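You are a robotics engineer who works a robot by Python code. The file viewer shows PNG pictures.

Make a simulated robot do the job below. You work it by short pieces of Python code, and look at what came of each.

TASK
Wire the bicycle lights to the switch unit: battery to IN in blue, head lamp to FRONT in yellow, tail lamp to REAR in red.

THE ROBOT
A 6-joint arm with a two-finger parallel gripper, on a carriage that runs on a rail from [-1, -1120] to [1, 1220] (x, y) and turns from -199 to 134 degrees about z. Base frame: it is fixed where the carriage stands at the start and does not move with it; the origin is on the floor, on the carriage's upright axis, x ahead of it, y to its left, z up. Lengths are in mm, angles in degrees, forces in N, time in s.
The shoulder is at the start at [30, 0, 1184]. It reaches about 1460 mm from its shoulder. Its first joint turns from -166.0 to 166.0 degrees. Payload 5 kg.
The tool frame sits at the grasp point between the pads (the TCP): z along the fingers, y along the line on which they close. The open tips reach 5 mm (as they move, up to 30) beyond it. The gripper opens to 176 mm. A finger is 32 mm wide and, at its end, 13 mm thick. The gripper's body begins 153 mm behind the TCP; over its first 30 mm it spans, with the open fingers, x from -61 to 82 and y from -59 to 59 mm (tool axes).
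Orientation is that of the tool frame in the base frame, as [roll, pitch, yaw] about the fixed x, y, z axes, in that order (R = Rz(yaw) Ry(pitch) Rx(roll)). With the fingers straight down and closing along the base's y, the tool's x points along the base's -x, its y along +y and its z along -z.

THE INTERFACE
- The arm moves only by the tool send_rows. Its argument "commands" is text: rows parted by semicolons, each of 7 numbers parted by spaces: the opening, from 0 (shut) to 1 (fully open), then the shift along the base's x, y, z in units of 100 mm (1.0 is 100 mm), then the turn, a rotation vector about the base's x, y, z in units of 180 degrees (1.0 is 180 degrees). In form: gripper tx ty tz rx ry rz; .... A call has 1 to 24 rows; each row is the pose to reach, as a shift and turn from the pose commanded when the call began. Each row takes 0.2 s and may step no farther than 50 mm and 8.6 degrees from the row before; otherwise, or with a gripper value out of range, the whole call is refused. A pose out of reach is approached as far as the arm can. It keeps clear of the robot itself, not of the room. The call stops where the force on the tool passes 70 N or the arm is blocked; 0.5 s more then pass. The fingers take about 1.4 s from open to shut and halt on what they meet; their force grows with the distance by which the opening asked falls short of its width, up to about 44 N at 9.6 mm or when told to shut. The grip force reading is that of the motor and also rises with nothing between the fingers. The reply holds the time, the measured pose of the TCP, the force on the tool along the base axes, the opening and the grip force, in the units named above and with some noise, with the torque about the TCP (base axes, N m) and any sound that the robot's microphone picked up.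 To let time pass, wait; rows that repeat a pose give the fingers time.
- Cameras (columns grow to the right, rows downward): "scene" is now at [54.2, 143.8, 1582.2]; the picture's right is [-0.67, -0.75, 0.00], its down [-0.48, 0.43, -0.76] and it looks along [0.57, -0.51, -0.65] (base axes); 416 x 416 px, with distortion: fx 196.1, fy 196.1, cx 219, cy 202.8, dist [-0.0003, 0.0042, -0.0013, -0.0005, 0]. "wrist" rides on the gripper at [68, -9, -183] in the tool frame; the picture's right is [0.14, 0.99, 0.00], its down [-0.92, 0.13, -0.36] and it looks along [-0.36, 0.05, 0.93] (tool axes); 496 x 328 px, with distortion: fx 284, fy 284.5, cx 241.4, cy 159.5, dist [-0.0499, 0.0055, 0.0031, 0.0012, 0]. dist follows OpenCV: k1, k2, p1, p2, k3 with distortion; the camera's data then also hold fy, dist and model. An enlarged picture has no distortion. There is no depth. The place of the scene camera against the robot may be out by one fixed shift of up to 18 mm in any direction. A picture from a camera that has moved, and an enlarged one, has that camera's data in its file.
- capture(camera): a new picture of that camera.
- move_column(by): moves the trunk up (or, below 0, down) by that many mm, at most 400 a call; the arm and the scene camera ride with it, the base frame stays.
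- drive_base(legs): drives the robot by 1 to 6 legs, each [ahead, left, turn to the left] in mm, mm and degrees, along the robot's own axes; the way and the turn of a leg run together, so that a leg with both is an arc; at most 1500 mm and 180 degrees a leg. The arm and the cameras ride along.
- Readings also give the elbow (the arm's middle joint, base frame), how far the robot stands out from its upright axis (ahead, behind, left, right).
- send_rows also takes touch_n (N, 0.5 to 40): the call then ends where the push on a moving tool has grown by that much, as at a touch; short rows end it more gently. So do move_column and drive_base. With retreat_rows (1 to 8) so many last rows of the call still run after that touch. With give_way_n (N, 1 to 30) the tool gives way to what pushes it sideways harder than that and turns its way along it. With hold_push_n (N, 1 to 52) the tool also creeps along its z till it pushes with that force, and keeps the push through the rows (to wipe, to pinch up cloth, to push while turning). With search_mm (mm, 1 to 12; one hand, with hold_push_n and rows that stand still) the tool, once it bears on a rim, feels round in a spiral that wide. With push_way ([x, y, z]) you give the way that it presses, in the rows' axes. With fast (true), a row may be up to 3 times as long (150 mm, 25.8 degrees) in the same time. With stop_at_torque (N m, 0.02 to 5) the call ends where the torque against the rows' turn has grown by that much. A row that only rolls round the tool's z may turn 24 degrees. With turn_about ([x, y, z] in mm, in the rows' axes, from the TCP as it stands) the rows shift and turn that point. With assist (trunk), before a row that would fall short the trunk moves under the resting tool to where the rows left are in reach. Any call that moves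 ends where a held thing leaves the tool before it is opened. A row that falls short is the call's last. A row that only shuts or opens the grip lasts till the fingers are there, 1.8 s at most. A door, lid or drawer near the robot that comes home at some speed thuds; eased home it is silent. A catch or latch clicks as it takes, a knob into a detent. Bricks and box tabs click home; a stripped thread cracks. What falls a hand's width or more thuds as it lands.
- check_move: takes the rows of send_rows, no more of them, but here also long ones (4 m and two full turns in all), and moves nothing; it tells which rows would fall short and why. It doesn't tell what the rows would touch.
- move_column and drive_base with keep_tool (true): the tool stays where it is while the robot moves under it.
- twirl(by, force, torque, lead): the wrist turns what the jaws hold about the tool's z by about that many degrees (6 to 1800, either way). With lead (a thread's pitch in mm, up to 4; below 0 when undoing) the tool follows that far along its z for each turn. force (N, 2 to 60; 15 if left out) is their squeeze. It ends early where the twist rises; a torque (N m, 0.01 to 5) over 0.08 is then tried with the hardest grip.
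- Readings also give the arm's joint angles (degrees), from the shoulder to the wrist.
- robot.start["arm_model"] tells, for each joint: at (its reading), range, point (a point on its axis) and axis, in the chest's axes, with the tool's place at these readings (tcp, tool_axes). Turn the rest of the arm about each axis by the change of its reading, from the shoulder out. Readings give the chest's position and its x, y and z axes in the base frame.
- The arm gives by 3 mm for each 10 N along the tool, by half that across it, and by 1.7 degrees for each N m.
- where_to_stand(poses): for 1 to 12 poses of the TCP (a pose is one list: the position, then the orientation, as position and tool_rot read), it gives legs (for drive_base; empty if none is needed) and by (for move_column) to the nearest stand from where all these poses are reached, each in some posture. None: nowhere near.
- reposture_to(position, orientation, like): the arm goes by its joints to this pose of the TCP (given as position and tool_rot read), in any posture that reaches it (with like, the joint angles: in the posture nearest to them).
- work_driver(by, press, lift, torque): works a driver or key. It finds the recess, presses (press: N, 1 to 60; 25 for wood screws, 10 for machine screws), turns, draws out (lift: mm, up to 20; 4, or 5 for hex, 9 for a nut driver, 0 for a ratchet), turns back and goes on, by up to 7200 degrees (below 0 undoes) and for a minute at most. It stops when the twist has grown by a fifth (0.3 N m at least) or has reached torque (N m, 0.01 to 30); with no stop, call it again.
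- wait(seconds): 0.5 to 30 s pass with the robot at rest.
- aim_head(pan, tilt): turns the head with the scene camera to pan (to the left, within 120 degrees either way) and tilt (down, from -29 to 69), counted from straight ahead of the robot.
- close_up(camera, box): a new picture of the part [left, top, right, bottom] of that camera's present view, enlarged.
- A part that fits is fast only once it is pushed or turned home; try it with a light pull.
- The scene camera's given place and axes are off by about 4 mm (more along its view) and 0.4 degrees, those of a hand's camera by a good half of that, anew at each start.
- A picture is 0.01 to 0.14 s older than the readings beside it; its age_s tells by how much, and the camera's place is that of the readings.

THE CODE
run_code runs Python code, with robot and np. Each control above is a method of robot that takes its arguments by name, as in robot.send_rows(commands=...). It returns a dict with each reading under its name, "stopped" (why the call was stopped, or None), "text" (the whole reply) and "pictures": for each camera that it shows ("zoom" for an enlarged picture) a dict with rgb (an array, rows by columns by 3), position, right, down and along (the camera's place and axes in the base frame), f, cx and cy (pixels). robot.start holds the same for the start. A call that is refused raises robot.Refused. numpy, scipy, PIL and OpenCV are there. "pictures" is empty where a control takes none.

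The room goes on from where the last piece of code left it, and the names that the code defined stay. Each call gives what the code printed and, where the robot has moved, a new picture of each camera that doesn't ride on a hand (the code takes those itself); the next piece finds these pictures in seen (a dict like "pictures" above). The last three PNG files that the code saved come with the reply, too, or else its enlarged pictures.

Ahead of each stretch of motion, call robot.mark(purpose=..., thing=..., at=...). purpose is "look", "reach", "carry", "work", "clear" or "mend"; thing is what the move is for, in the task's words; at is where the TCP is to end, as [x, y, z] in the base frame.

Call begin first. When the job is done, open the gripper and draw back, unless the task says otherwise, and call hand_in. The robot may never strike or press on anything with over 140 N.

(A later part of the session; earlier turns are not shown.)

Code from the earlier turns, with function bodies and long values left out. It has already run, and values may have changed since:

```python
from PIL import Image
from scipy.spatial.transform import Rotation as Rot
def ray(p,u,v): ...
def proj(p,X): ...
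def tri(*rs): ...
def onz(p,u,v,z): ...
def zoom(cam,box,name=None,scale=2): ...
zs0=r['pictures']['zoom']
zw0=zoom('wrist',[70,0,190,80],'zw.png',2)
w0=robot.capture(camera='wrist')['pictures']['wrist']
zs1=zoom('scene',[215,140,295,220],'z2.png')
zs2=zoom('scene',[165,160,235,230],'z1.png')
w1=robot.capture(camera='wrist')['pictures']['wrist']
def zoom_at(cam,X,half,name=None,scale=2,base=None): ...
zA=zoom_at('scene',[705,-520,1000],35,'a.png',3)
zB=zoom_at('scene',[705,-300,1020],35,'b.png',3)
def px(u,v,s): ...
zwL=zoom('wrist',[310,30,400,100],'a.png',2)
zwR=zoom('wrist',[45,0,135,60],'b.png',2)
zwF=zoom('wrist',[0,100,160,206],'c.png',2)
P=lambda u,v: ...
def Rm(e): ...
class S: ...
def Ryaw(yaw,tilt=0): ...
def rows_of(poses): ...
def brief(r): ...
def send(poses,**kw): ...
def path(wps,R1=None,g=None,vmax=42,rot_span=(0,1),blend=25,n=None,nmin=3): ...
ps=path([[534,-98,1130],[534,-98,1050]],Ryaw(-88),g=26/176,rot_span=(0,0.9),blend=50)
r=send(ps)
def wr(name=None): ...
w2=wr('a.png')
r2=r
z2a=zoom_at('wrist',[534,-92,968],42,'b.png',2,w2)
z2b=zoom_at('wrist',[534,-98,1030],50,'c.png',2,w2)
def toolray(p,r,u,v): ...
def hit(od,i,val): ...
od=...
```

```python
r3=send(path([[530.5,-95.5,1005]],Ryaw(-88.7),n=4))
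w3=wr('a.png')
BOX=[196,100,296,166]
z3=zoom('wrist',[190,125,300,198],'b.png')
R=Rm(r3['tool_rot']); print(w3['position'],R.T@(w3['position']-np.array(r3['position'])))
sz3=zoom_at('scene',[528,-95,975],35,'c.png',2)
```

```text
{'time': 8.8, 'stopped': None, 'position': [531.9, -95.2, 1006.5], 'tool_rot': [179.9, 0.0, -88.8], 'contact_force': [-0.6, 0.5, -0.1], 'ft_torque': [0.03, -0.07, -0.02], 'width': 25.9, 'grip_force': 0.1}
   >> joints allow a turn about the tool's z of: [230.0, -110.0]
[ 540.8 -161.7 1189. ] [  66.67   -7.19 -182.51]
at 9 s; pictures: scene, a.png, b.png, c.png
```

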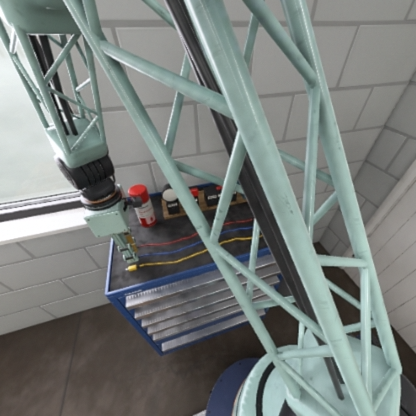

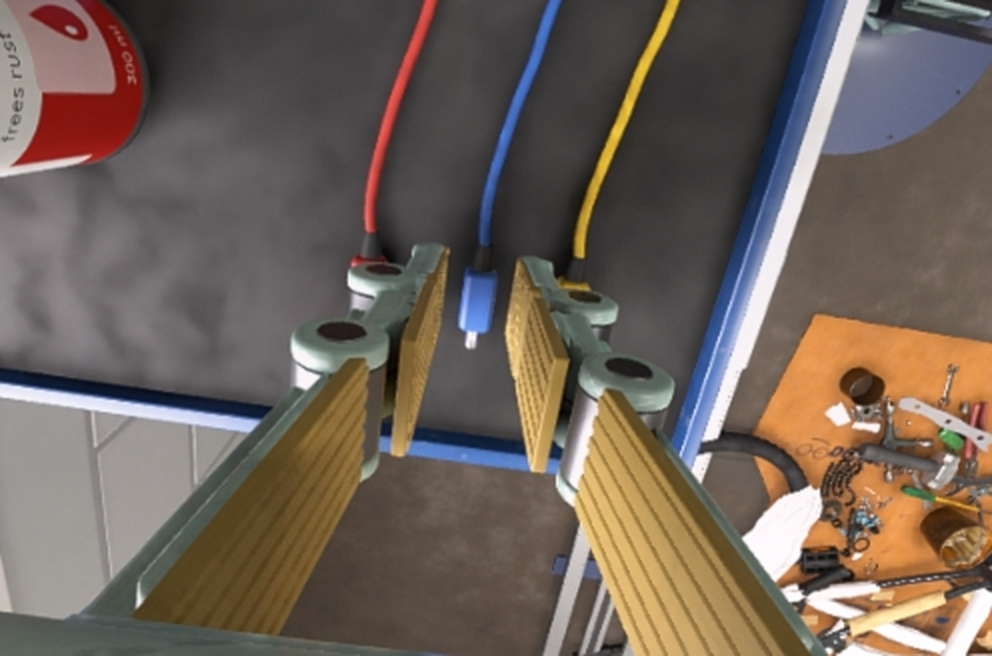

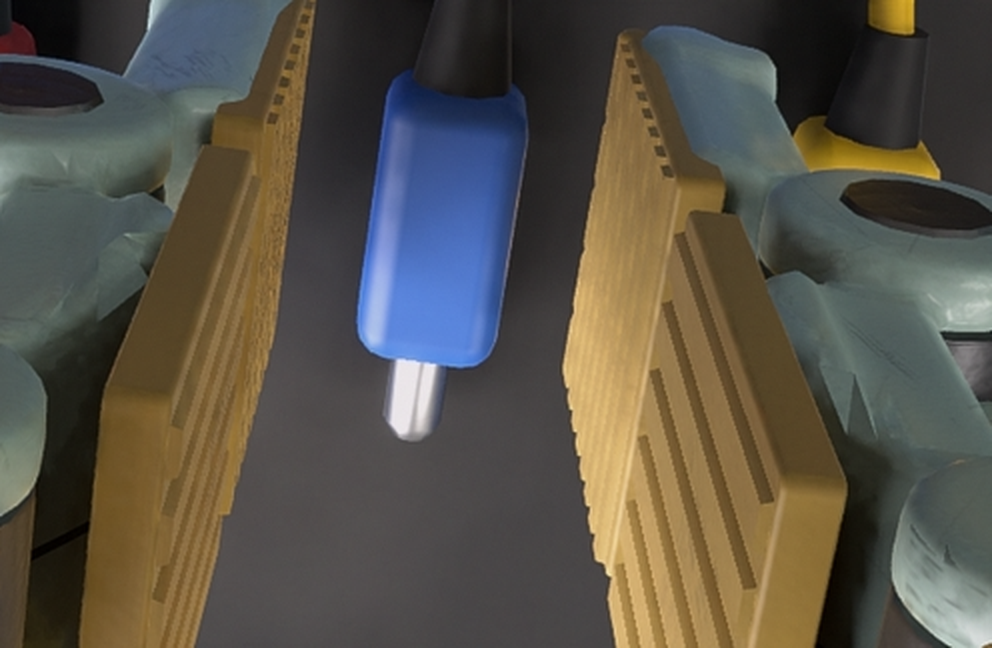

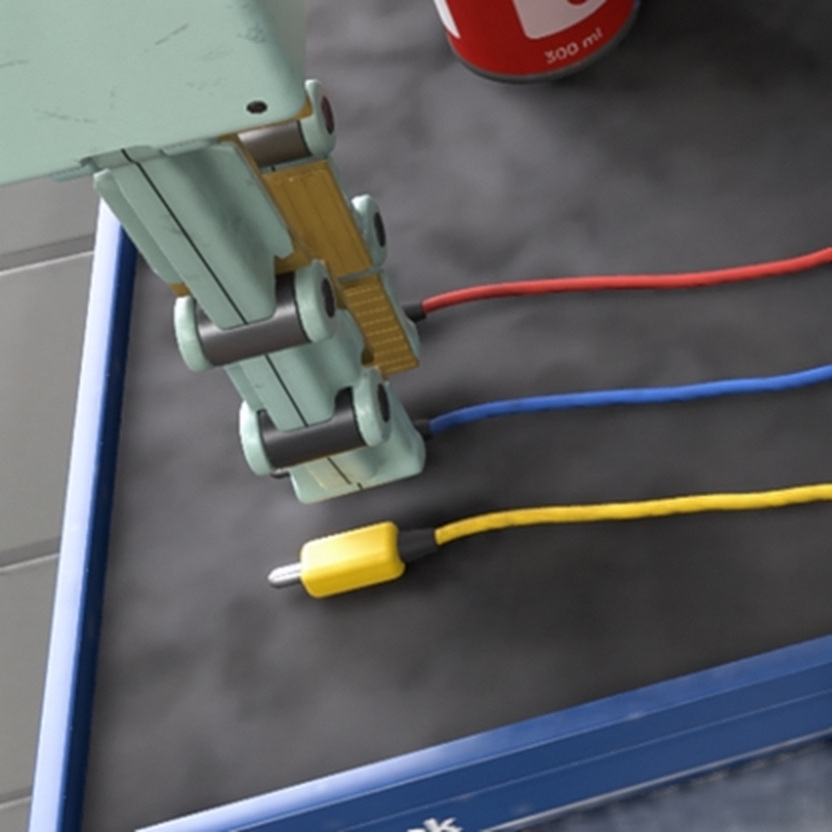

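```python
CAM=dict(position=np.array([68.3,-8.0,-183.3]),right=np.array([0.1373,0.9905,0.0]),along=np.array([-0.3588,0.0496,0.9321]))
CAM['down']=np.cross(CAM['along'],CAM['right'])
def tcam(p):
    q=dict(p); q.update(CAM); return q
def bcam(p,pos,R):
    q=dict(p); q['position']=np.array(pos)+R@CAM['position']
    for k in('right','down','along'): q[k]=R@CAM[k]
    return q
z3b=zoom('wrist',[175,100,305,186],'b.png')
for zt in (30,35,40):
    print(zt,[onz(tcam(z3),*P(*uv),zt) for uv in [(410,440),(425,362),(893,30)]])
    print(zt,[onz(tcam(z2b),*P(*uv),zt+45) for uv in [(483,494),(497,418),(942,113)]])
    a=[onz(tcam(z3),*P(*uv),zt) for uv in [(410,440),(893,30)]]; b=[onz(tcam(z2b),*P(*uv),zt+45) for uv in [(483,494),(942,113)]]
    print(np.linalg.norm(a[0]-a[1]),np.linalg.norm(b[0]-b[1]))
Image.fromarray(w2['rgb'][80:166,175:305]).resize((1040,688),Image.BICUBIC).save('a.png')
```

```text
30 [array([-27.57,   0.14,  30.  ]), array([-19.63,   0.49,  30.  ]), array([16.95, 36.71, 30.  ])]
30 [array([-30.59,   2.42,  75.  ]), array([-22.44,   2.72,  75.  ]), array([13.66, 40.3 , 75.  ])]
57.61356599381422 58.24901523900813
35 [array([-29.81,   0.33,  35.  ]), array([-21.69,   0.69,  35.  ]), array([15.75, 37.76, 35.  ])]
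35 [array([-32.5 ,   2.62,  80.  ]), array([-24.19,   2.93,  80.  ]), array([12.61, 41.24, 80.  ])]
58.96409496694629 59.37656102373534
40 [array([-32.06,   0.52,  40.  ]), array([-23.75,   0.89,  40.  ]), array([14.55, 38.81, 40.  ])]
40 [array([-34.41,   2.82,  85.  ]), array([-25.95,   3.13,  85.  ]), array([11.55, 42.17, 85.  ])]
60.31462394007836 60.504106808462566
at 9 s; pictures: b.png, a.png
```

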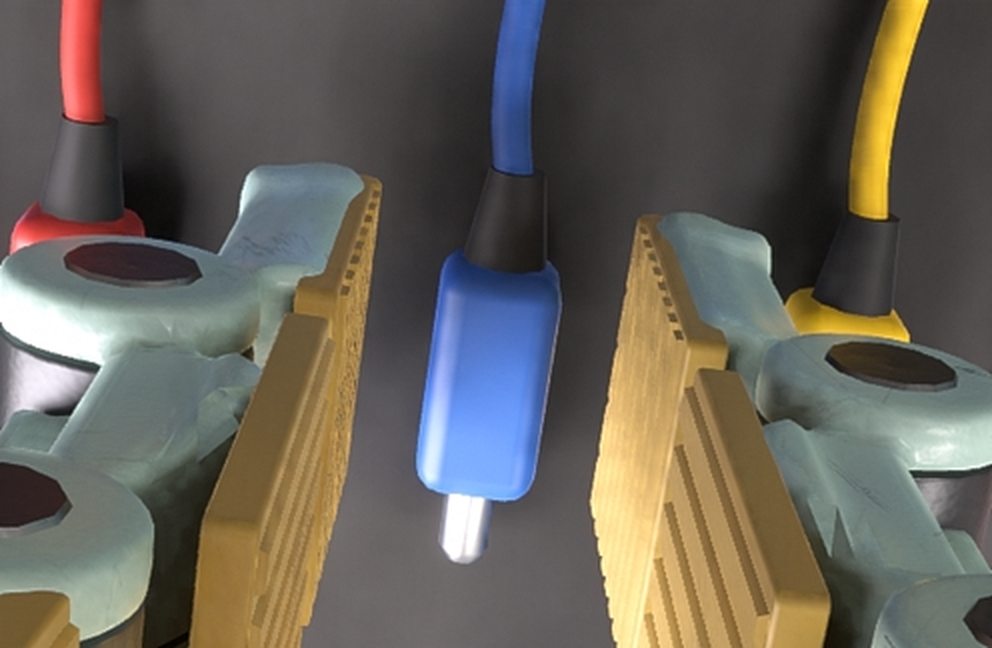

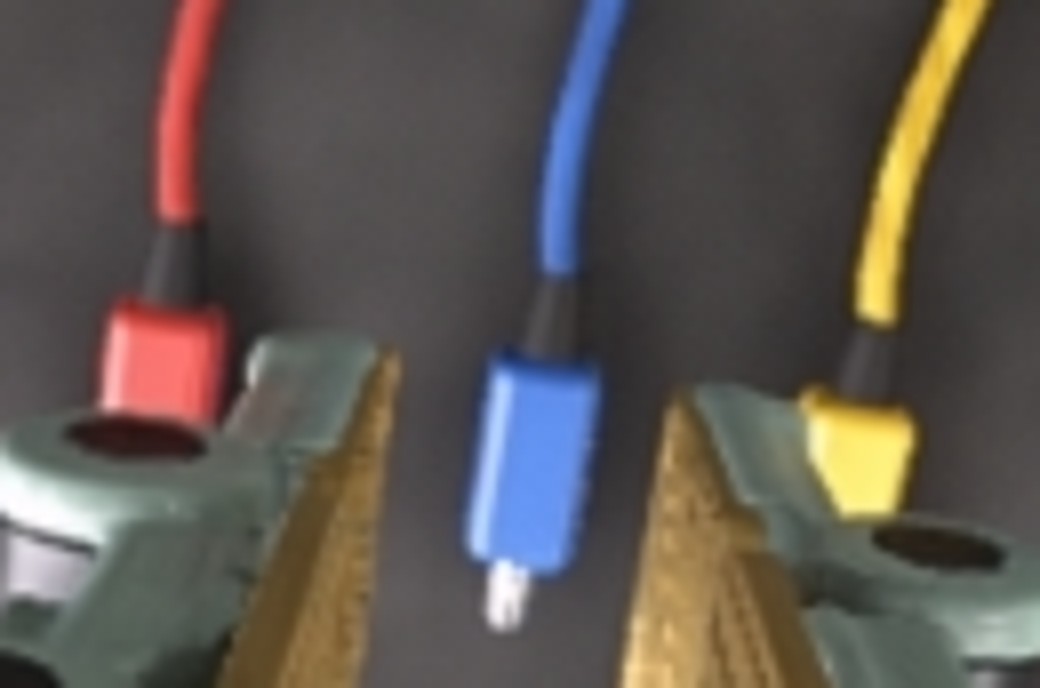

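```python
print([onz(tcam(z3b),*P(*uv),42) for uv in [(462,562),(516,172),(893,216),(88,118)]])
robot.mark(purpose='reach',thing='blue lead, left plug',at=[529.5,-94.5,985])
ps=path([[529.5,-94.5,996],[529.5,-94.5,980]],Ryaw(-89.5),n=8,blend=3,rot_span=(0,0.5))
r4=send(ps,touch_n=3)
z4=zoom('wrist',[175,100,305,186],'b.png')
sz4=zoom_at('scene',[528,-95,975],25,'c.png',2)
```

```text
[array([-32.9 ,   0.68,  42.  ]), array([13.57,  0.48, 42.  ]), array([14.36, 41.74, 42.  ]), array([ 13.13, -45.64,  42.  ])]
{'time': 10.7, 'stopped': "stopped in row 7: the force on the tool changed by as much as was asked; the commanded pose now lies on the row's line, as far along as the tool got", 'position': [530.6, -94.9, 989.9], 'tool_rot': [179.9, -0.1, -89.6], 'contact_force': [0.6, -0.2, 0.1], 'ft_torque': [0.0, -0.01, 0.01], 'width': 25.9, 'grip_force': 0.0}
   >> joints allow a turn about the tool's z of: [230.0, -110.0]
   >> stopped in row 7: the force on the tool changed by as much as was asked; the commanded pose now lies on the row's line, as far along as the tool got
at 11 s; pictures: scene, b.png, c.png
```

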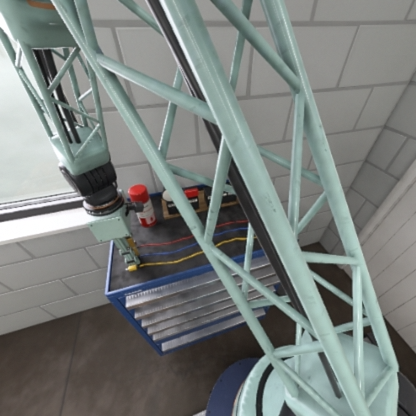

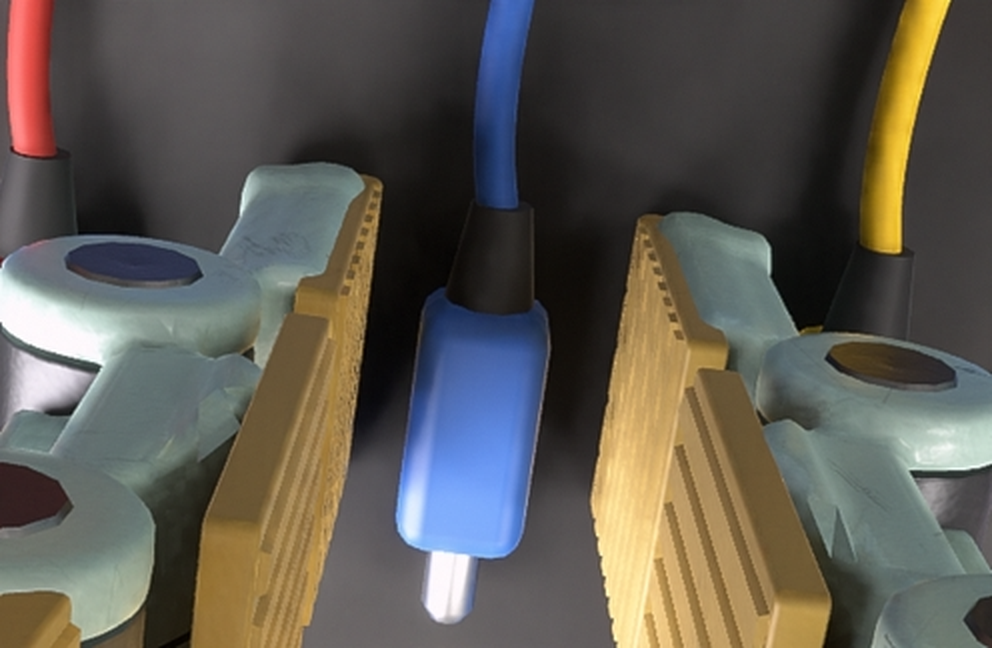

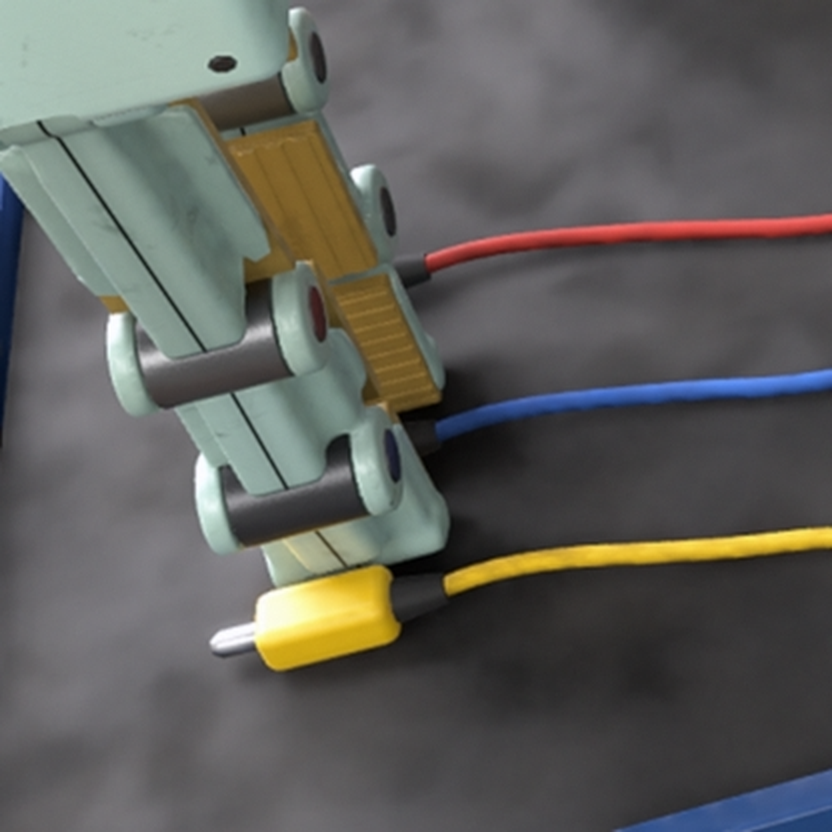

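```python
S.pos=np.array([529.5,-94.5,989.5])
r5=send([(0,S.pos,S.R)])
GB=[175,100,305,186]
z5=zoom('wrist',GB,'b.png')
for zt in (18,20,22): print([onz(tcam(z4),*P(*uv),zt) for uv in [(446,624),(456,553),(499,206)]])
```

```text
{'time': 11.4, 'stopped': None, 'position': [530.1, -93.4, 989.6], 'tool_rot': [179.9, -0.1, -89.6], 'contact_force': [-0.8, -0.2, -1.0], 'ft_torque': [0.02, -0.02, -0.01], 'width': 12.8, 'grip_force': 43.5}
   >> mean force: [0.05, -0.05, -0.08]
   >> joints allow a turn about the tool's z of: [230.0, -110.0]
[array([-29.39,  -0.98,  18.  ]), array([-21.2 ,  -0.99,  18.  ]), array([15.84, -1.59, 18.  ])]
[array([-30.36,  -0.91,  20.  ]), array([-22.09,  -0.92,  20.  ]), array([15.32, -1.52, 20.  ])]
[array([-31.33,  -0.84,  22.  ]), array([-22.98,  -0.85,  22.  ]), array([14.8 , -1.46, 22.  ])]
at 11 s; pictures: scene, b.png
```

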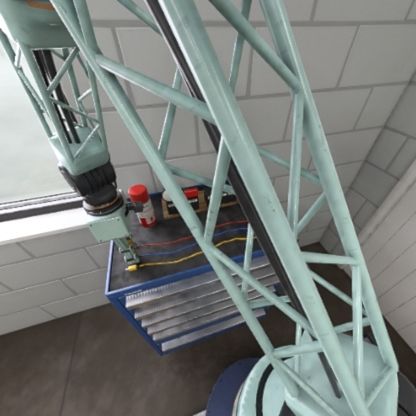

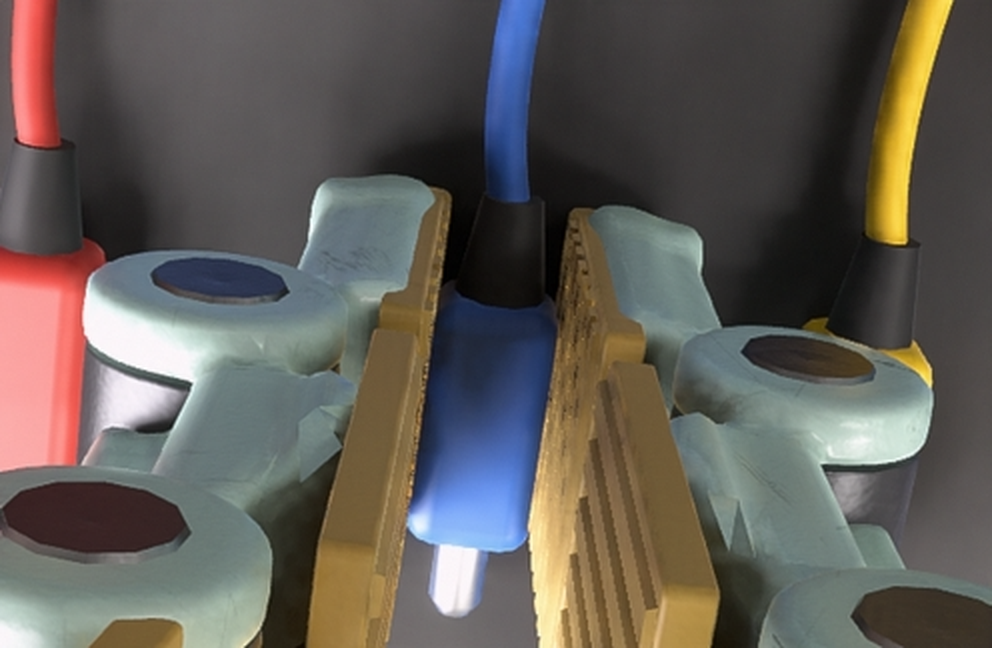

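```python
from scipy.optimize import least_squares
views={'w0':([612.9,136.1,1340.4],Rm([180,0,180])),'w1':([611.6,-290.2,1340.0],Rm([179.95,-0.05,-179.8])),
       'w2':([534.1,-96.5,1051.3],Rm([180,0.1,-87.9])),'w3':([531.5,-94.7,1006.2],Rm([179.9,0,-88.8])),'w4':([530.4,-94.2,989.8],Rm([179.9,-0.1,-89.6]))}
P3=lambda u,v:px(u,v,3)
obs=[('YLt','w0',zw0,P(545,71)),('YLt','w1',zwL,P(620,132)),('BLt','w0',zw0,P(549,248)),('BLt','w1',zwL,P(572,321)),('RLt','w0',zw0,P(554,455)),('RLt','w1',zwL,P(516,542)),
('YLb','w0',zw0,P(342,44)),('YLb','w1',zwL,P(406,98)),('BLb','w0',zw0,P(352,227)),('BLb','w1',zwL,P(361,296)),('RLb','w0',zw0,P(363,432)),('RLb','w1',zwL,P(313,517)),
('BLt','w2',z2b,P(483,494)),('BLb','w2',z2b,P(550,57)),('YLb','w2',z2b,P(939,115)),
('BLt','w3',z3b,P(462,562)),('BLb','w3',z3b,P(514,173)),('YLb','w3',z3b,P(870,217)),('RLb','w3',z3b,P(86,120)),
('BLt','w4',z4,P(446,624)),('BLb','w4',z4,P(499,206)),('YLb','w4',z4,P(884,251)),('RLb','w4',z4,P(35,153)),
('YLt','s',zs0,(122.5,406)),('BLt','s',zs0,(97.5,380)),('RLt','s',zs0,(67.5,350)),('YLt','s',sz4,P(210,645)),('YLb','s',sz4,P(445,586)),('BLb','s',sz4,P(437,431)),('RLb','s',sz4,P(427,264)),
('BRt','w1',zwR,P(287,285)),('BRt','s',zA,P3(1216,1110)),('RRt','w1',zwR,P(311,516)),('RRt','s',zA,P3(1135,997)),('RRt','s',zs1,P(450,458)),
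('BRb','w1',zwR,P(546,317)),('BRb','s',zA,P3(1040,1160)),('RRb','w1',zwR,P(563,548)),('RRb','s',zA,P3(963,1042)),
('BAT','w1',zwF,P(386,108)),('BAT','s',zA,P3(952,553)),('BAT','s',zs1,P(289,296)),('IN','w1',zwF,P(840,171)),('IN','s',zA,P3(434,660)),
('REAR','w1',zwF,P(983,190)),('REAR','s',zA,P3(260,697)),
('HEAD','s',zs2,P(311,400)),('HEAD','s',zB,P3(420,722)),('TAIL','s',zs2,P(478,318)),('TAIL','s',zB,P3(777,648))]
def camdir(p,uv):
    o,d=ray(p,*uv); return np.array([d@p['right'],d@p['down'],d@p['along']])
def BA(obs,views,verbose=True,vs=0.6):
    names=sorted({o[0] for o in obs}); vn=list(views)
    cd=[camdir(o[2],o[3]) for o in obs]
    C0=np.stack([CAM['right'],CAM['down'],CAM['along']],1)
    def rays(x):
        out=[]; Rs=Rot.from_rotvec(np.radians(x[3:6])).as_matrix(); Rw=Rot.from_rotvec(np.radians(x[9:12])).as_matrix()
        vv={}
        for i,v in enumerate(vn):
            e=x[12+6*i:18+6*i]; vv[v]=(np.array(views[v][0])+e[:3],Rot.from_rotvec(np.radians(e[3:])).as_matrix()@views[v][1])
        for (n,v,p,uv),c in zip(obs,cd):
            if v=='s': out.append((p['position']+x[:3],np.stack([p['right'],p['down'],p['along']],1)@Rs@c))
            else:
                pos,R=vv[v]; out.append((pos+R@(CAM['position']+x[6:9]),R@Rw@C0@c))
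        return out
    k=12+6*len(vn); x0=np.zeros(k); rs=rays(x0)
    X0=np.concatenate([tri(*[rs[i] for i,o in enumerate(obs) if o[0]==n])[0] for n in names])
    sig=np.r_[[10]*3,[.4]*3,[1.5]*3,[.25]*3,np.tile([vs]*3+[.06]*3,len(vn))]
    def f(x):
        rs=rays(x); res=[x[:k]/sig]
        for (n,v,p,uv),(o,d) in zip(obs,rs):
            X=x[k+3*names.index(n):][:3]; res.append(np.cross(X-o,d)/(0.6 if v=='s' else 0.4))
        return np.concatenate(res)
    s=least_squares(f,np.r_[x0,X0]); x=s.x
    pts={n:x[k+3*i:][:3] for i,n in enumerate(names)}
    if verbose:
        print('cost',s.cost,'scene',x[:6],'wrist',x[6:12])
        for n in names: print(n,pts[n])
    return x,pts
xb,pts=BA(obs,views)
```

```text
cost 10.755258215897445 scene [  3.59 -12.62  -5.28   0.31  -0.09   0.  ] wrist [ 0.58 -0.18 -0.12 -0.13  0.26  0.12]
BAT [ 695.66 -614.67 1013.51]
BLb [ 531.58 -111.05  970.04]
BLt [530.38 -65.7  970.08]
BRb [ 536.08 -568.06  969.27]
BRt [ 537.22 -613.54  969.61]
HEAD [ 697.83 -260.77 1013.38]
IN [ 696.32 -475.06 1014.1 ]
REAR [ 696.38 -430.34 1013.95]
RLb [ 576.63 -109.76  970.25]
RLt [575.91 -64.33 970.03]
RRb [ 575.03 -566.8   969.57]
RRt [ 575.69 -612.68  969.37]
TAIL [ 697.63 -345.54 1013.27]
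YLb [ 493.45 -112.    969.99]
YLt [493.42 -66.64 970.29]
at 11 s; pictures: none, as the robot has not moved
```

```python
robot.mark(purpose='carry',thing='blue plug to IN',at=[676,-475,1033])
ps=path([[535,-96,1050],[610,-190,1080],[615,-440,1050],[630,-475,1034],[653,-475,1033]],Ryaw(179.7),vmax=36,rot_span=(0.1,0.75),blend=36)
print(len(ps))
r6=send(ps)
w6=wr('a.png')
IB=[185,150,281,213]
z6=zoom('wrist',IB,'b.png')
sz6=zoom_at('scene',[580,-420,975],65,'c.png',2)
```

```text
21
{'time': 16.3, 'stopped': None, 'position': [654.5, -474.5, 1031.3], 'tool_rot': [-180.0, 0.0, 179.8], 'contact_force': [0.7, -0.2, 0.6], 'ft_torque': [-0.03, -0.03, -0.02], 'width': 13.5, 'grip_force': 43.2}
   >> joints allow a turn about the tool's z of: [170.0, -170.0]
at 16 s; pictures: scene, a.png, b.png, c.png
```

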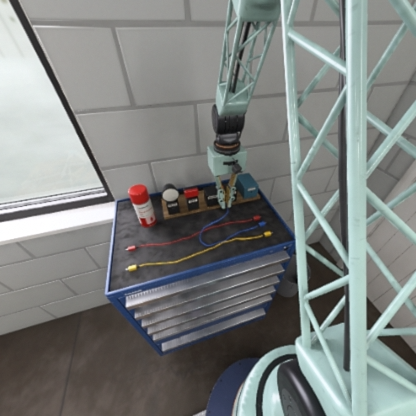

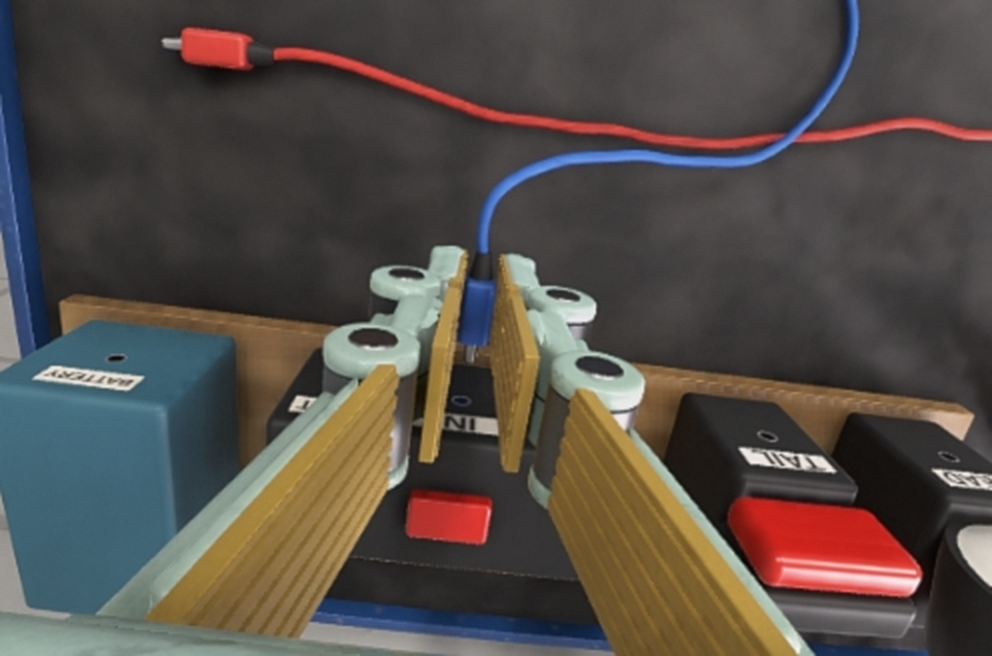

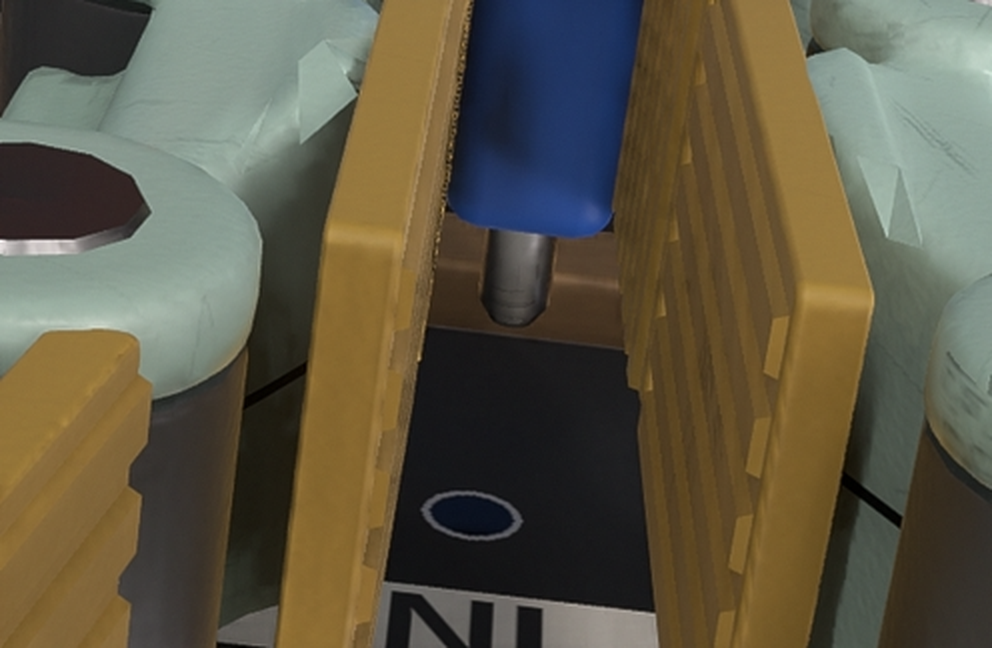

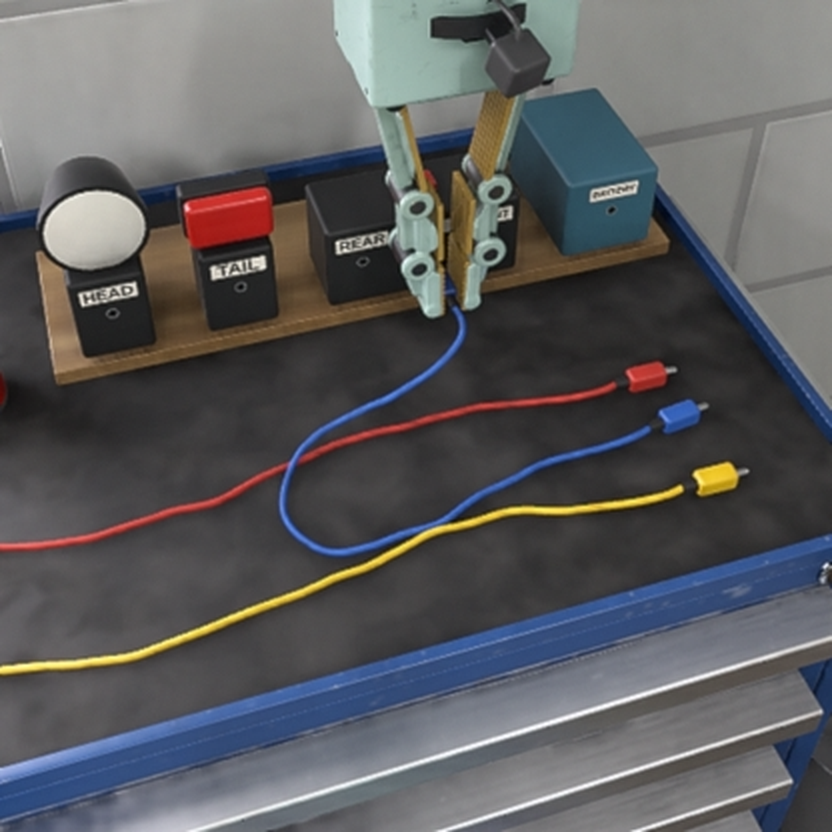

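```python
z6a=zoom('wrist',[16,150,100,205],'a.png')
z6b=zoom('wrist',[372,180,492,260],'b.png')
z6c=zoom('wrist',[68,0,152,55],'c.png')
print(w6['position'])
```

```text
[ 586.4 -482.5 1215.9]
at 16 s; pictures: a.png, b.png, c.png
```

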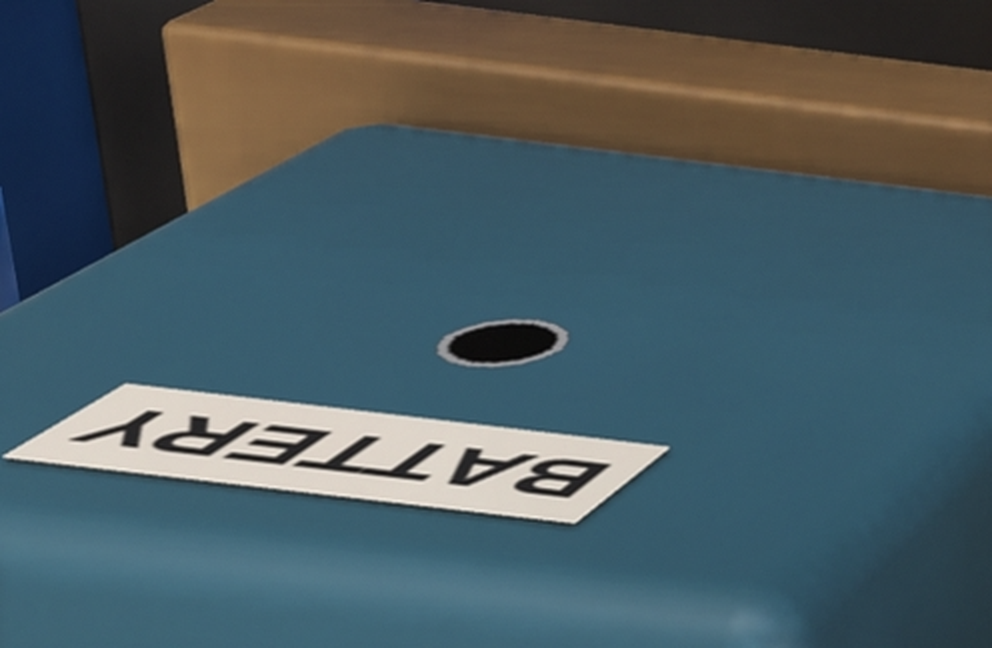

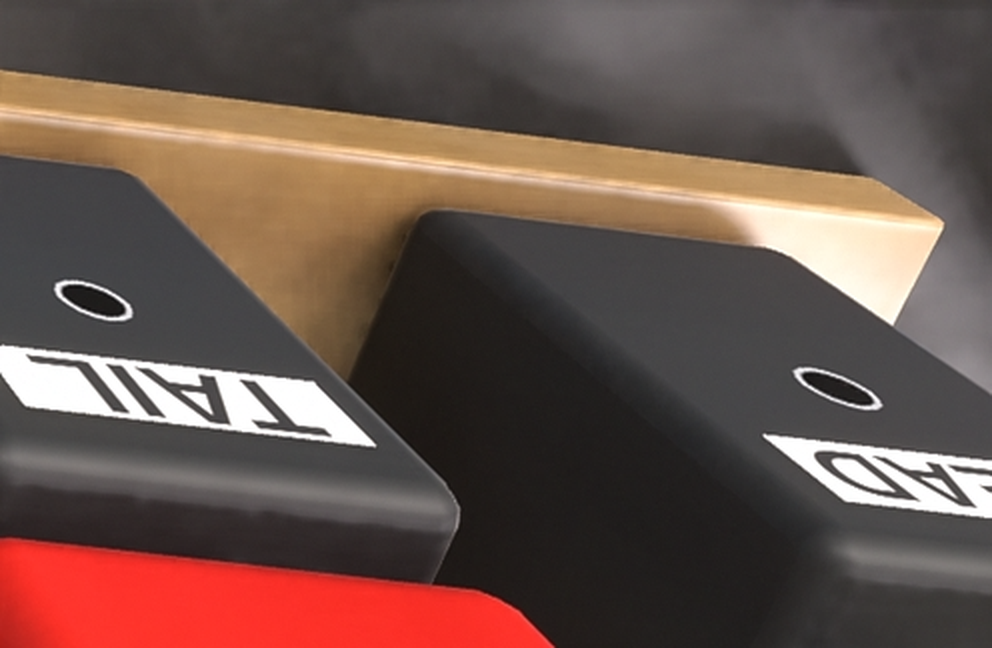

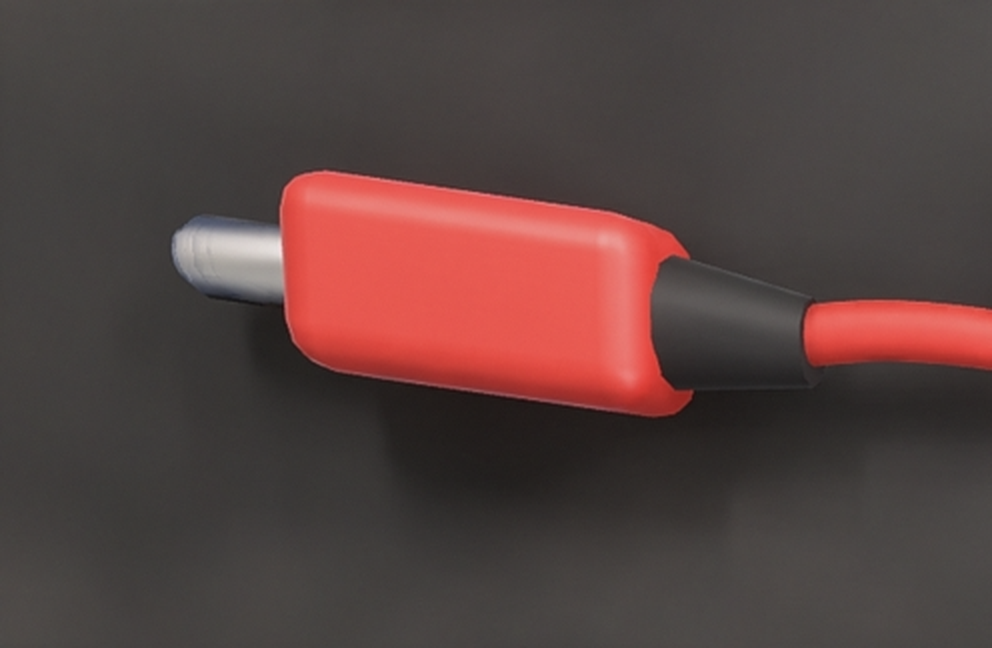

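```python
views['w6']=([654.5,-474.6,1032.0],Rm([180,0,179.8]))
obs+=[('BAT','w6',z6a,P(503,343)),('TAIL','w6',z6b,P(93,301)),('HEAD','w6',z6b,P(837,389)),('IN','w6',z6,P(472,515)),('RRt','w6',z6c,P(176,252)),('RRb','w6',z6c,P(814,339))]
xb,pts=BA(obs,views)
for n in ('IN',):
    X=views['w6'][1].T@(pts[n]-views['w6'][0]); print(X)
for zt in (17,19,21): print(onz(tcam(z6),*P(472,515),zt),onz(tcam(z6),*P(512,320),zt),onz(tcam(z6),*P(521,234),zt))
print(np.array(views['w4'][0])+xb[12+24:12+27],np.array(views['w6'][0])+xb[12+30:12+33])
sz6b=zoom_at('scene',[680,-475,1020],20,'c.png',2)
```

```text
cost 13.20963928432989 scene [  4.41 -13.44  -4.96   0.25  -0.11  -0.02] wrist [ 1.56 -0.81 -0.11 -0.16  0.14  0.04]
BAT [ 697.66 -616.18 1011.87]
BLb [ 532.04 -111.4   969.57]
BLt [530.78 -65.99 969.8 ]
BRb [ 537.4  -569.21  967.77]
BRt [ 538.63 -614.83  968.01]
HEAD [ 698.47 -261.17 1012.62]
IN [ 698.   -476.02 1012.36]
REAR [ 697.89 -431.04 1012.51]
RLb [ 577.15 -110.05  969.83]
RLt [576.32 -64.56 969.78]
RRb [ 576.64 -567.99  967.74]
RRt [ 577.17 -613.89  967.8 ]
TAIL [ 698.4  -346.02 1012.41]
YLb [ 493.84 -112.4   969.52]
YLt [493.82 -67.01 969.88]
[-43.51  -1.27  19.64]
[-44.48  -1.17  17.  ] [-27.39  -0.24  17.  ] [-20.23  -0.49  17.  ]
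[-45.61  -1.1   19.  ] [-28.35  -0.16  19.  ] [-21.11  -0.41  19.  ]
[-46.73  -1.04  21.  ] [-29.3   -0.09  21.  ] [-22.    -0.34  21.  ]
[530.12 -94.07 989.71] [ 654.05 -474.55 1032.07]
at 16 s; pictures: c.png
```

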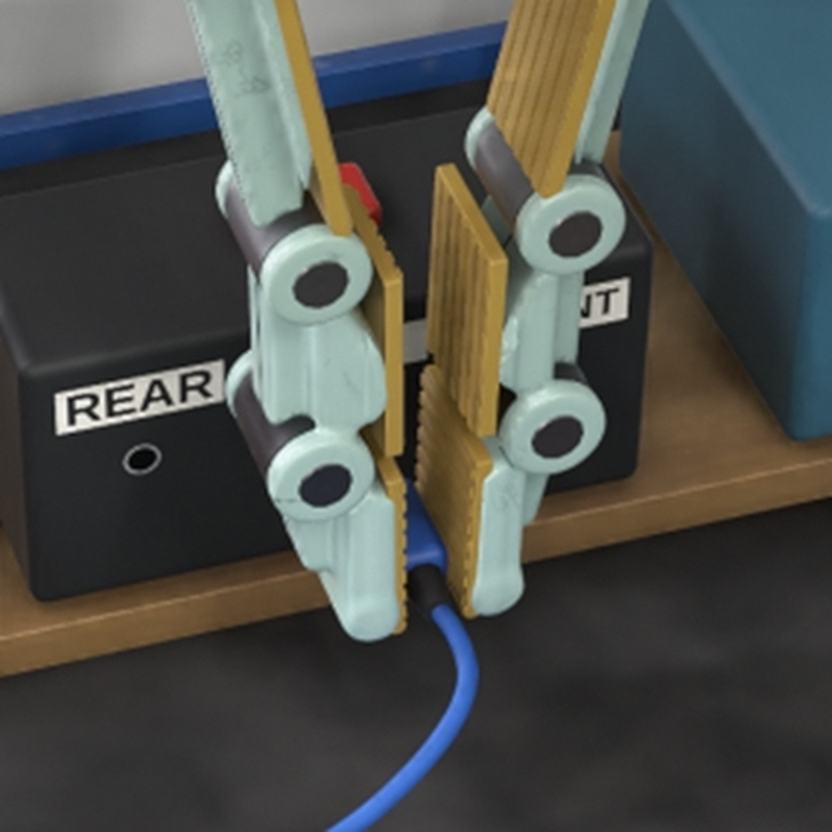

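```python
robot.mark(purpose='work',thing='blue plug into IN',at=[680,-476,1032])
p0=S.pos.copy()
ps=[(0,p0+np.array([dx,-1.0*min(1,dx/8),-0.1]),S.R) for dx in (4,8,12,15,17.5,20,22,24,26,28)]
r7=send(ps,touch_n=6)
z7=zoom('wrist',IB,'b.png')
```

```text
{'time': 18.2, 'stopped': "stopped in row 7: the force on the tool changed by as much as was asked; the commanded pose now lies on the row's line, as far along as the tool got", 'position': [671.6, -476.6, 1032.2], 'tool_rot': [-180.0, 0.1, 179.8], 'contact_force': [0.9, 0.3, 0.3], 'ft_torque': [0.03, -0.01, 0.03], 'width': 12.7, 'grip_force': 43.2}
   >> joints allow a turn about the tool's z of: [170.0, -170.0]
   >> stopped in row 7: the force on the tool changed by as much as was asked; the commanded pose now lies on the row's line, as far along as the tool got
at 18 s; pictures: scene, b.png
```

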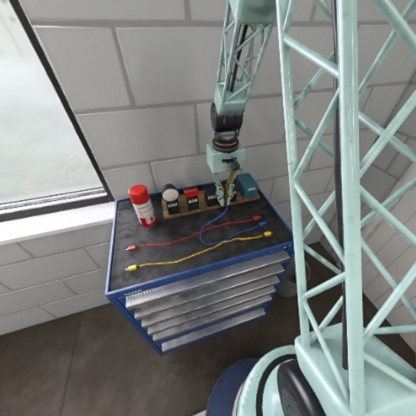

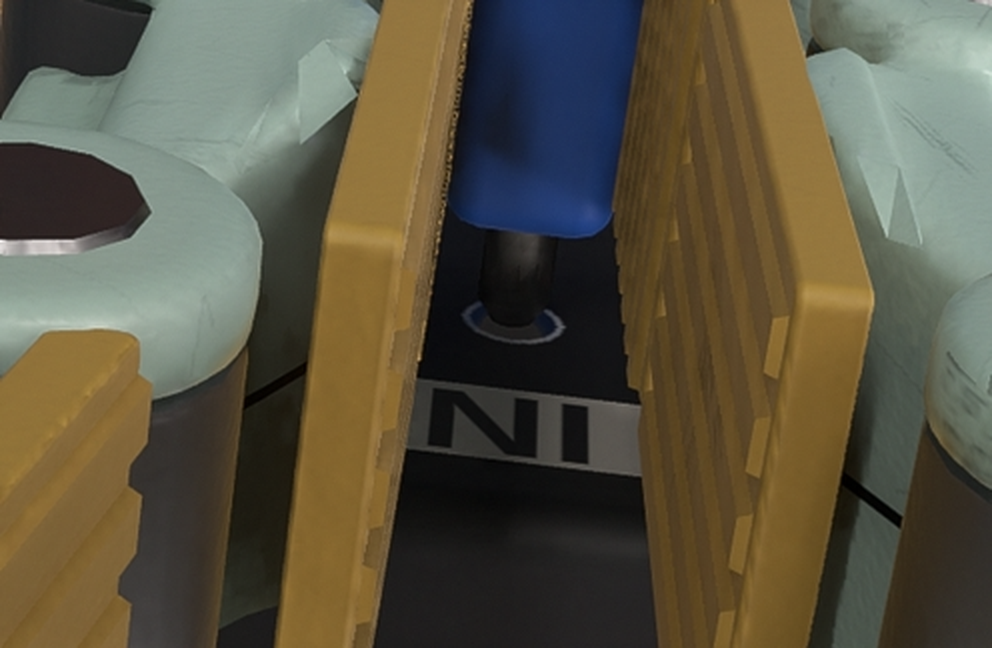

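```python
S.pos=p0+np.array([17.2,-1,-0.1])
r8=send([(0,S.pos,S.R)]*3,hold_push_n=18,search_mm=3,push_way=[1,0,0])
z8=zoom('wrist',IB,'b.png')
```

```text
{'time': 22.5, 'stopped': 'stopped in row 3: it sank and bears again, or is held from two sides; the commanded pose is now the measured one', 'position': [682.6, -475.1, 1033.5], 'tool_rot': [-179.1, -2.9, 179.8], 'contact_force': [-4.6, 1.8, 0.2], 'ft_torque': [0.05, 0.22, -0.03], 'width': 12.7, 'grip_force': 43.9}
   >> mean force: [-6.75, 0.35, 1.48]
   >> joints allow a turn about the tool's z of: [170.0, -170.0]
   >> the tool went since the first touch: [7.0, 0.2, 1.1]
   >> heard: snap
   >> stopped in row 3: it sank and bears again, or is held from two sides; the commanded pose is now the measured one
at 22 s; pictures: scene, b.png
```

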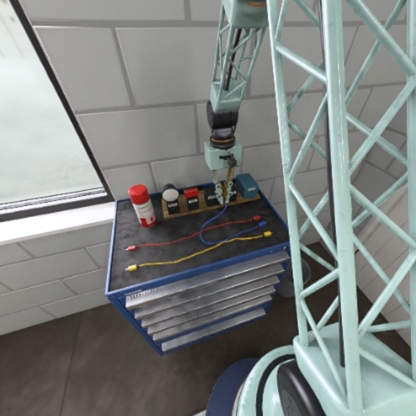

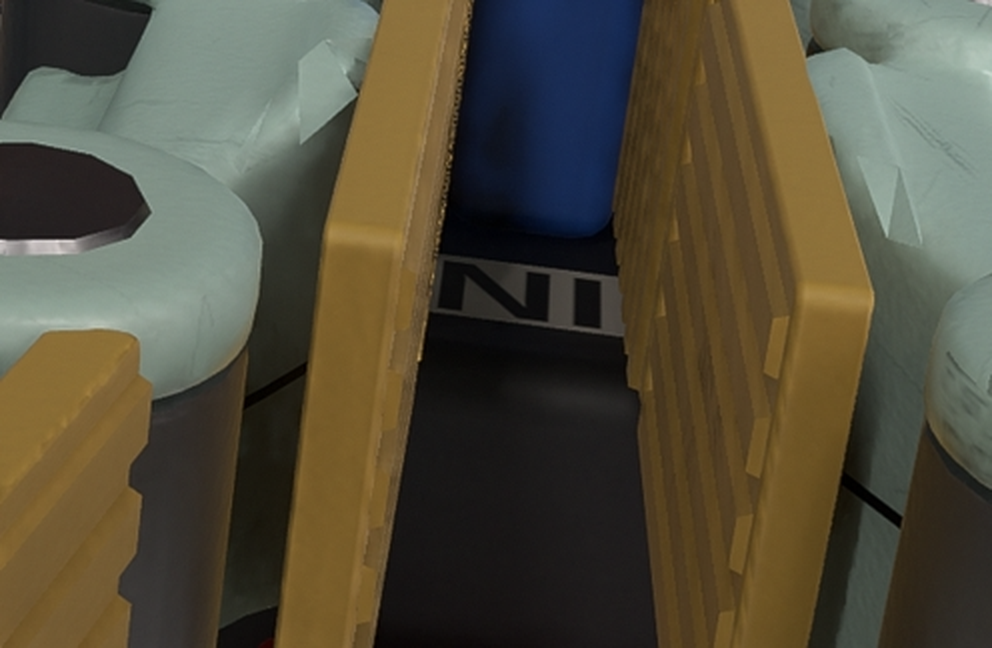

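```python
def sync(r):
    S.pos=np.array(r['position'],float); S.R=Rm(r['tool_rot'])
sync(r8)
p0=S.pos.copy()
r9=send([(0,p0+[dx,0,0],S.R) for dx in (-0.6,-1.2,-1.2,-1.2)])
z9=zoom('wrist',IB,'b.png')
```

```text
{'time': 23.3, 'stopped': None, 'position': [682.5, -475.0, 1033.4], 'tool_rot': [-179.0, -2.7, 179.7], 'contact_force': [3.1, -0.3, 0.0], 'ft_torque': [-0.02, -0.05, 0.01], 'width': 12.7, 'grip_force': 43.4}
   >> mean force: [1.78, 0.1, 0.16]
   >> joints allow a turn about the tool's z of: [170.0, -170.0]
at 23 s; pictures: scene, b.png
```

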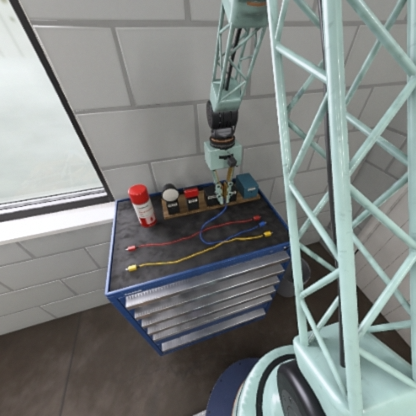

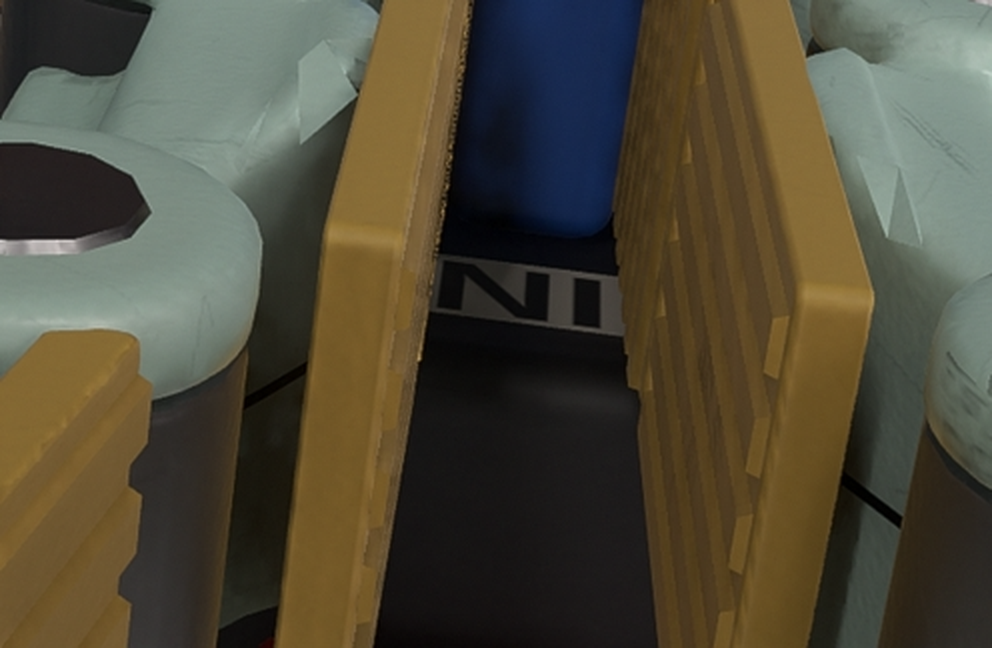

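```python
def scal(p):
    q=dict(p); M=np.stack([p['right'],p['down'],p['along']],1)@Rot.from_rotvec(np.radians(xb[3:6])).as_matrix()
    q['position']=p['position']+xb[:3]; q['right'],q['down'],q['along']=M.T; return q
def szoom(X,half,name,scale=2):
    p=scal(robot.capture(camera='scene')['pictures']['scene'])
    return scal(zoom_at('scene',X,half,name,scale,p))
sz9=szoom([538,-585,969],20,'c.png')
```

```text
at 23 s; pictures: c.png
```

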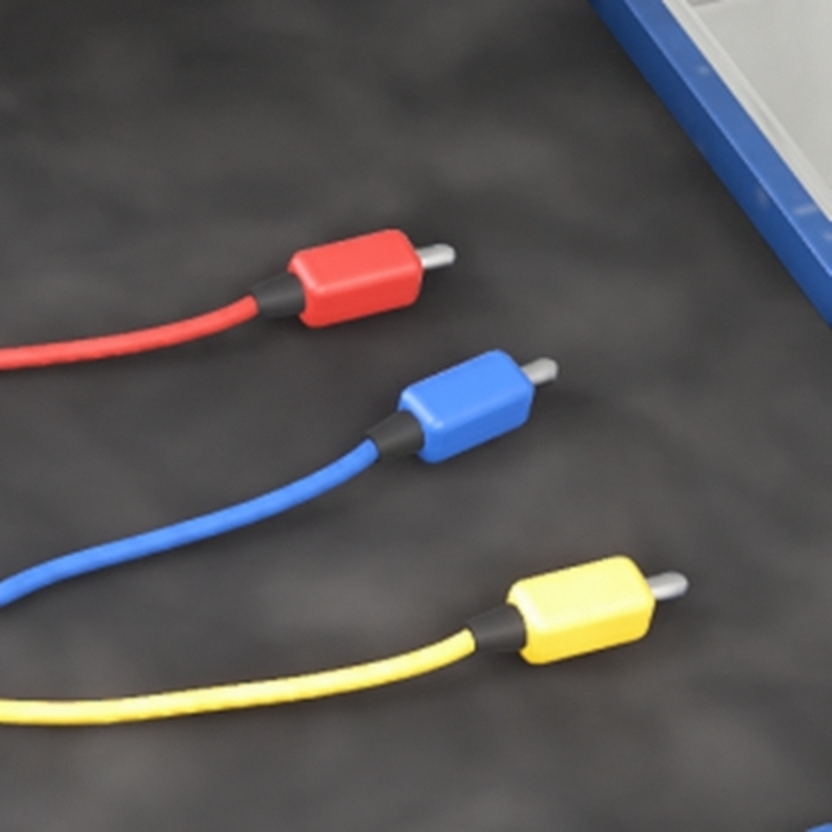

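```python
def plugpose(p,tip,boot,z=969):
    t=onz(p,*P(*tip),z); b=onz(p,*P(*boot),z); d=(t-b)/np.linalg.norm(t-b)
    g=(t+b)/2-d*7.3; yaw=np.degrees(np.arctan2(-d[1],-d[0]))
    print('tip',t,'boot',b,'len %.1f'%np.linalg.norm(t-b),'grasp',g,'yaw %.1f'%yaw); return g,yaw
plugpose(sz9,(455,252),(254,303)); gB,yB=plugpose(sz9,(557,366),(374,446)); plugpose(sz9,(688,581),(471,640))
```

```text
tip [ 576.68 -612.96  969.  ] boot [ 576.26 -567.49  969.  ] len 45.5 grasp [ 576.4  -582.93  969.  ] yaw 90.5
tip [ 541.87 -617.85  969.  ] boot [ 533.93 -573.59  969.  ] len 45.0 grasp [ 536.61 -588.53  969.  ] yaw 100.2
tip [ 484.85 -615.26  969.  ] boot [ 484.75 -569.48  969.  ] len 45.8 grasp [ 484.78 -585.07  969.  ] yaw 90.1
at 23 s; pictures: none, as the robot has not moved
```

```python
GO=24/176
def release(thing,dz=28):
    p0=S.pos.copy(); 
    robot.mark(purpose='clear',thing=thing,at=[float(v) for v in p0+[-5,0,dz]])
    return send([(GO,p0,S.R),(GO,p0+[-0.5,0,7],S.R),(GO,p0+[-2,0,18],S.R),(GO,p0+[-5,0,dz],S.R)])
r=release('blue plug in IN')
zc=zoom('wrist',[170,120,310,212],'c.png')
robot.mark(purpose='reach',thing='blue lead, right plug',at=[536,-588.5,989])
ps=path([[620,-520,1075],[535.8,-588.5,1060],[535.8,-588.5,1008]],Ryaw(100.2),rot_span=(0.05,0.9),blend=30)
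r10=send(ps)
GB=[175,105,305,191]
z10=zoom('wrist',GB,'b.png')
```

```text
{'time': 24.7, 'stopped': None, 'position': [675.4, -476.3, 1061.7], 'tool_rot': [-178.9, -2.5, 179.8], 'contact_force': [0.2, -0.8, -0.5], 'ft_torque': [-0.02, -0.04, 0.01], 'width': 23.5, 'grip_force': 0.1}
   >> joints allow a turn about the tool's z of: [170.0, -170.0]
{'time': 28.0, 'stopped': None, 'position': [536.3, -587.8, 1008.6], 'tool_rot': [-179.8, -0.1, 100.3], 'contact_force': [0.7, 0.9, -0.7], 'ft_torque': [-0.05, 0.03, -0.01], 'width': 23.5, 'grip_force': 0.0}
   >> joints allow a turn about the tool's z of: [110.0, -230.0]
at 28 s; pictures: scene, c.png, b.png
```

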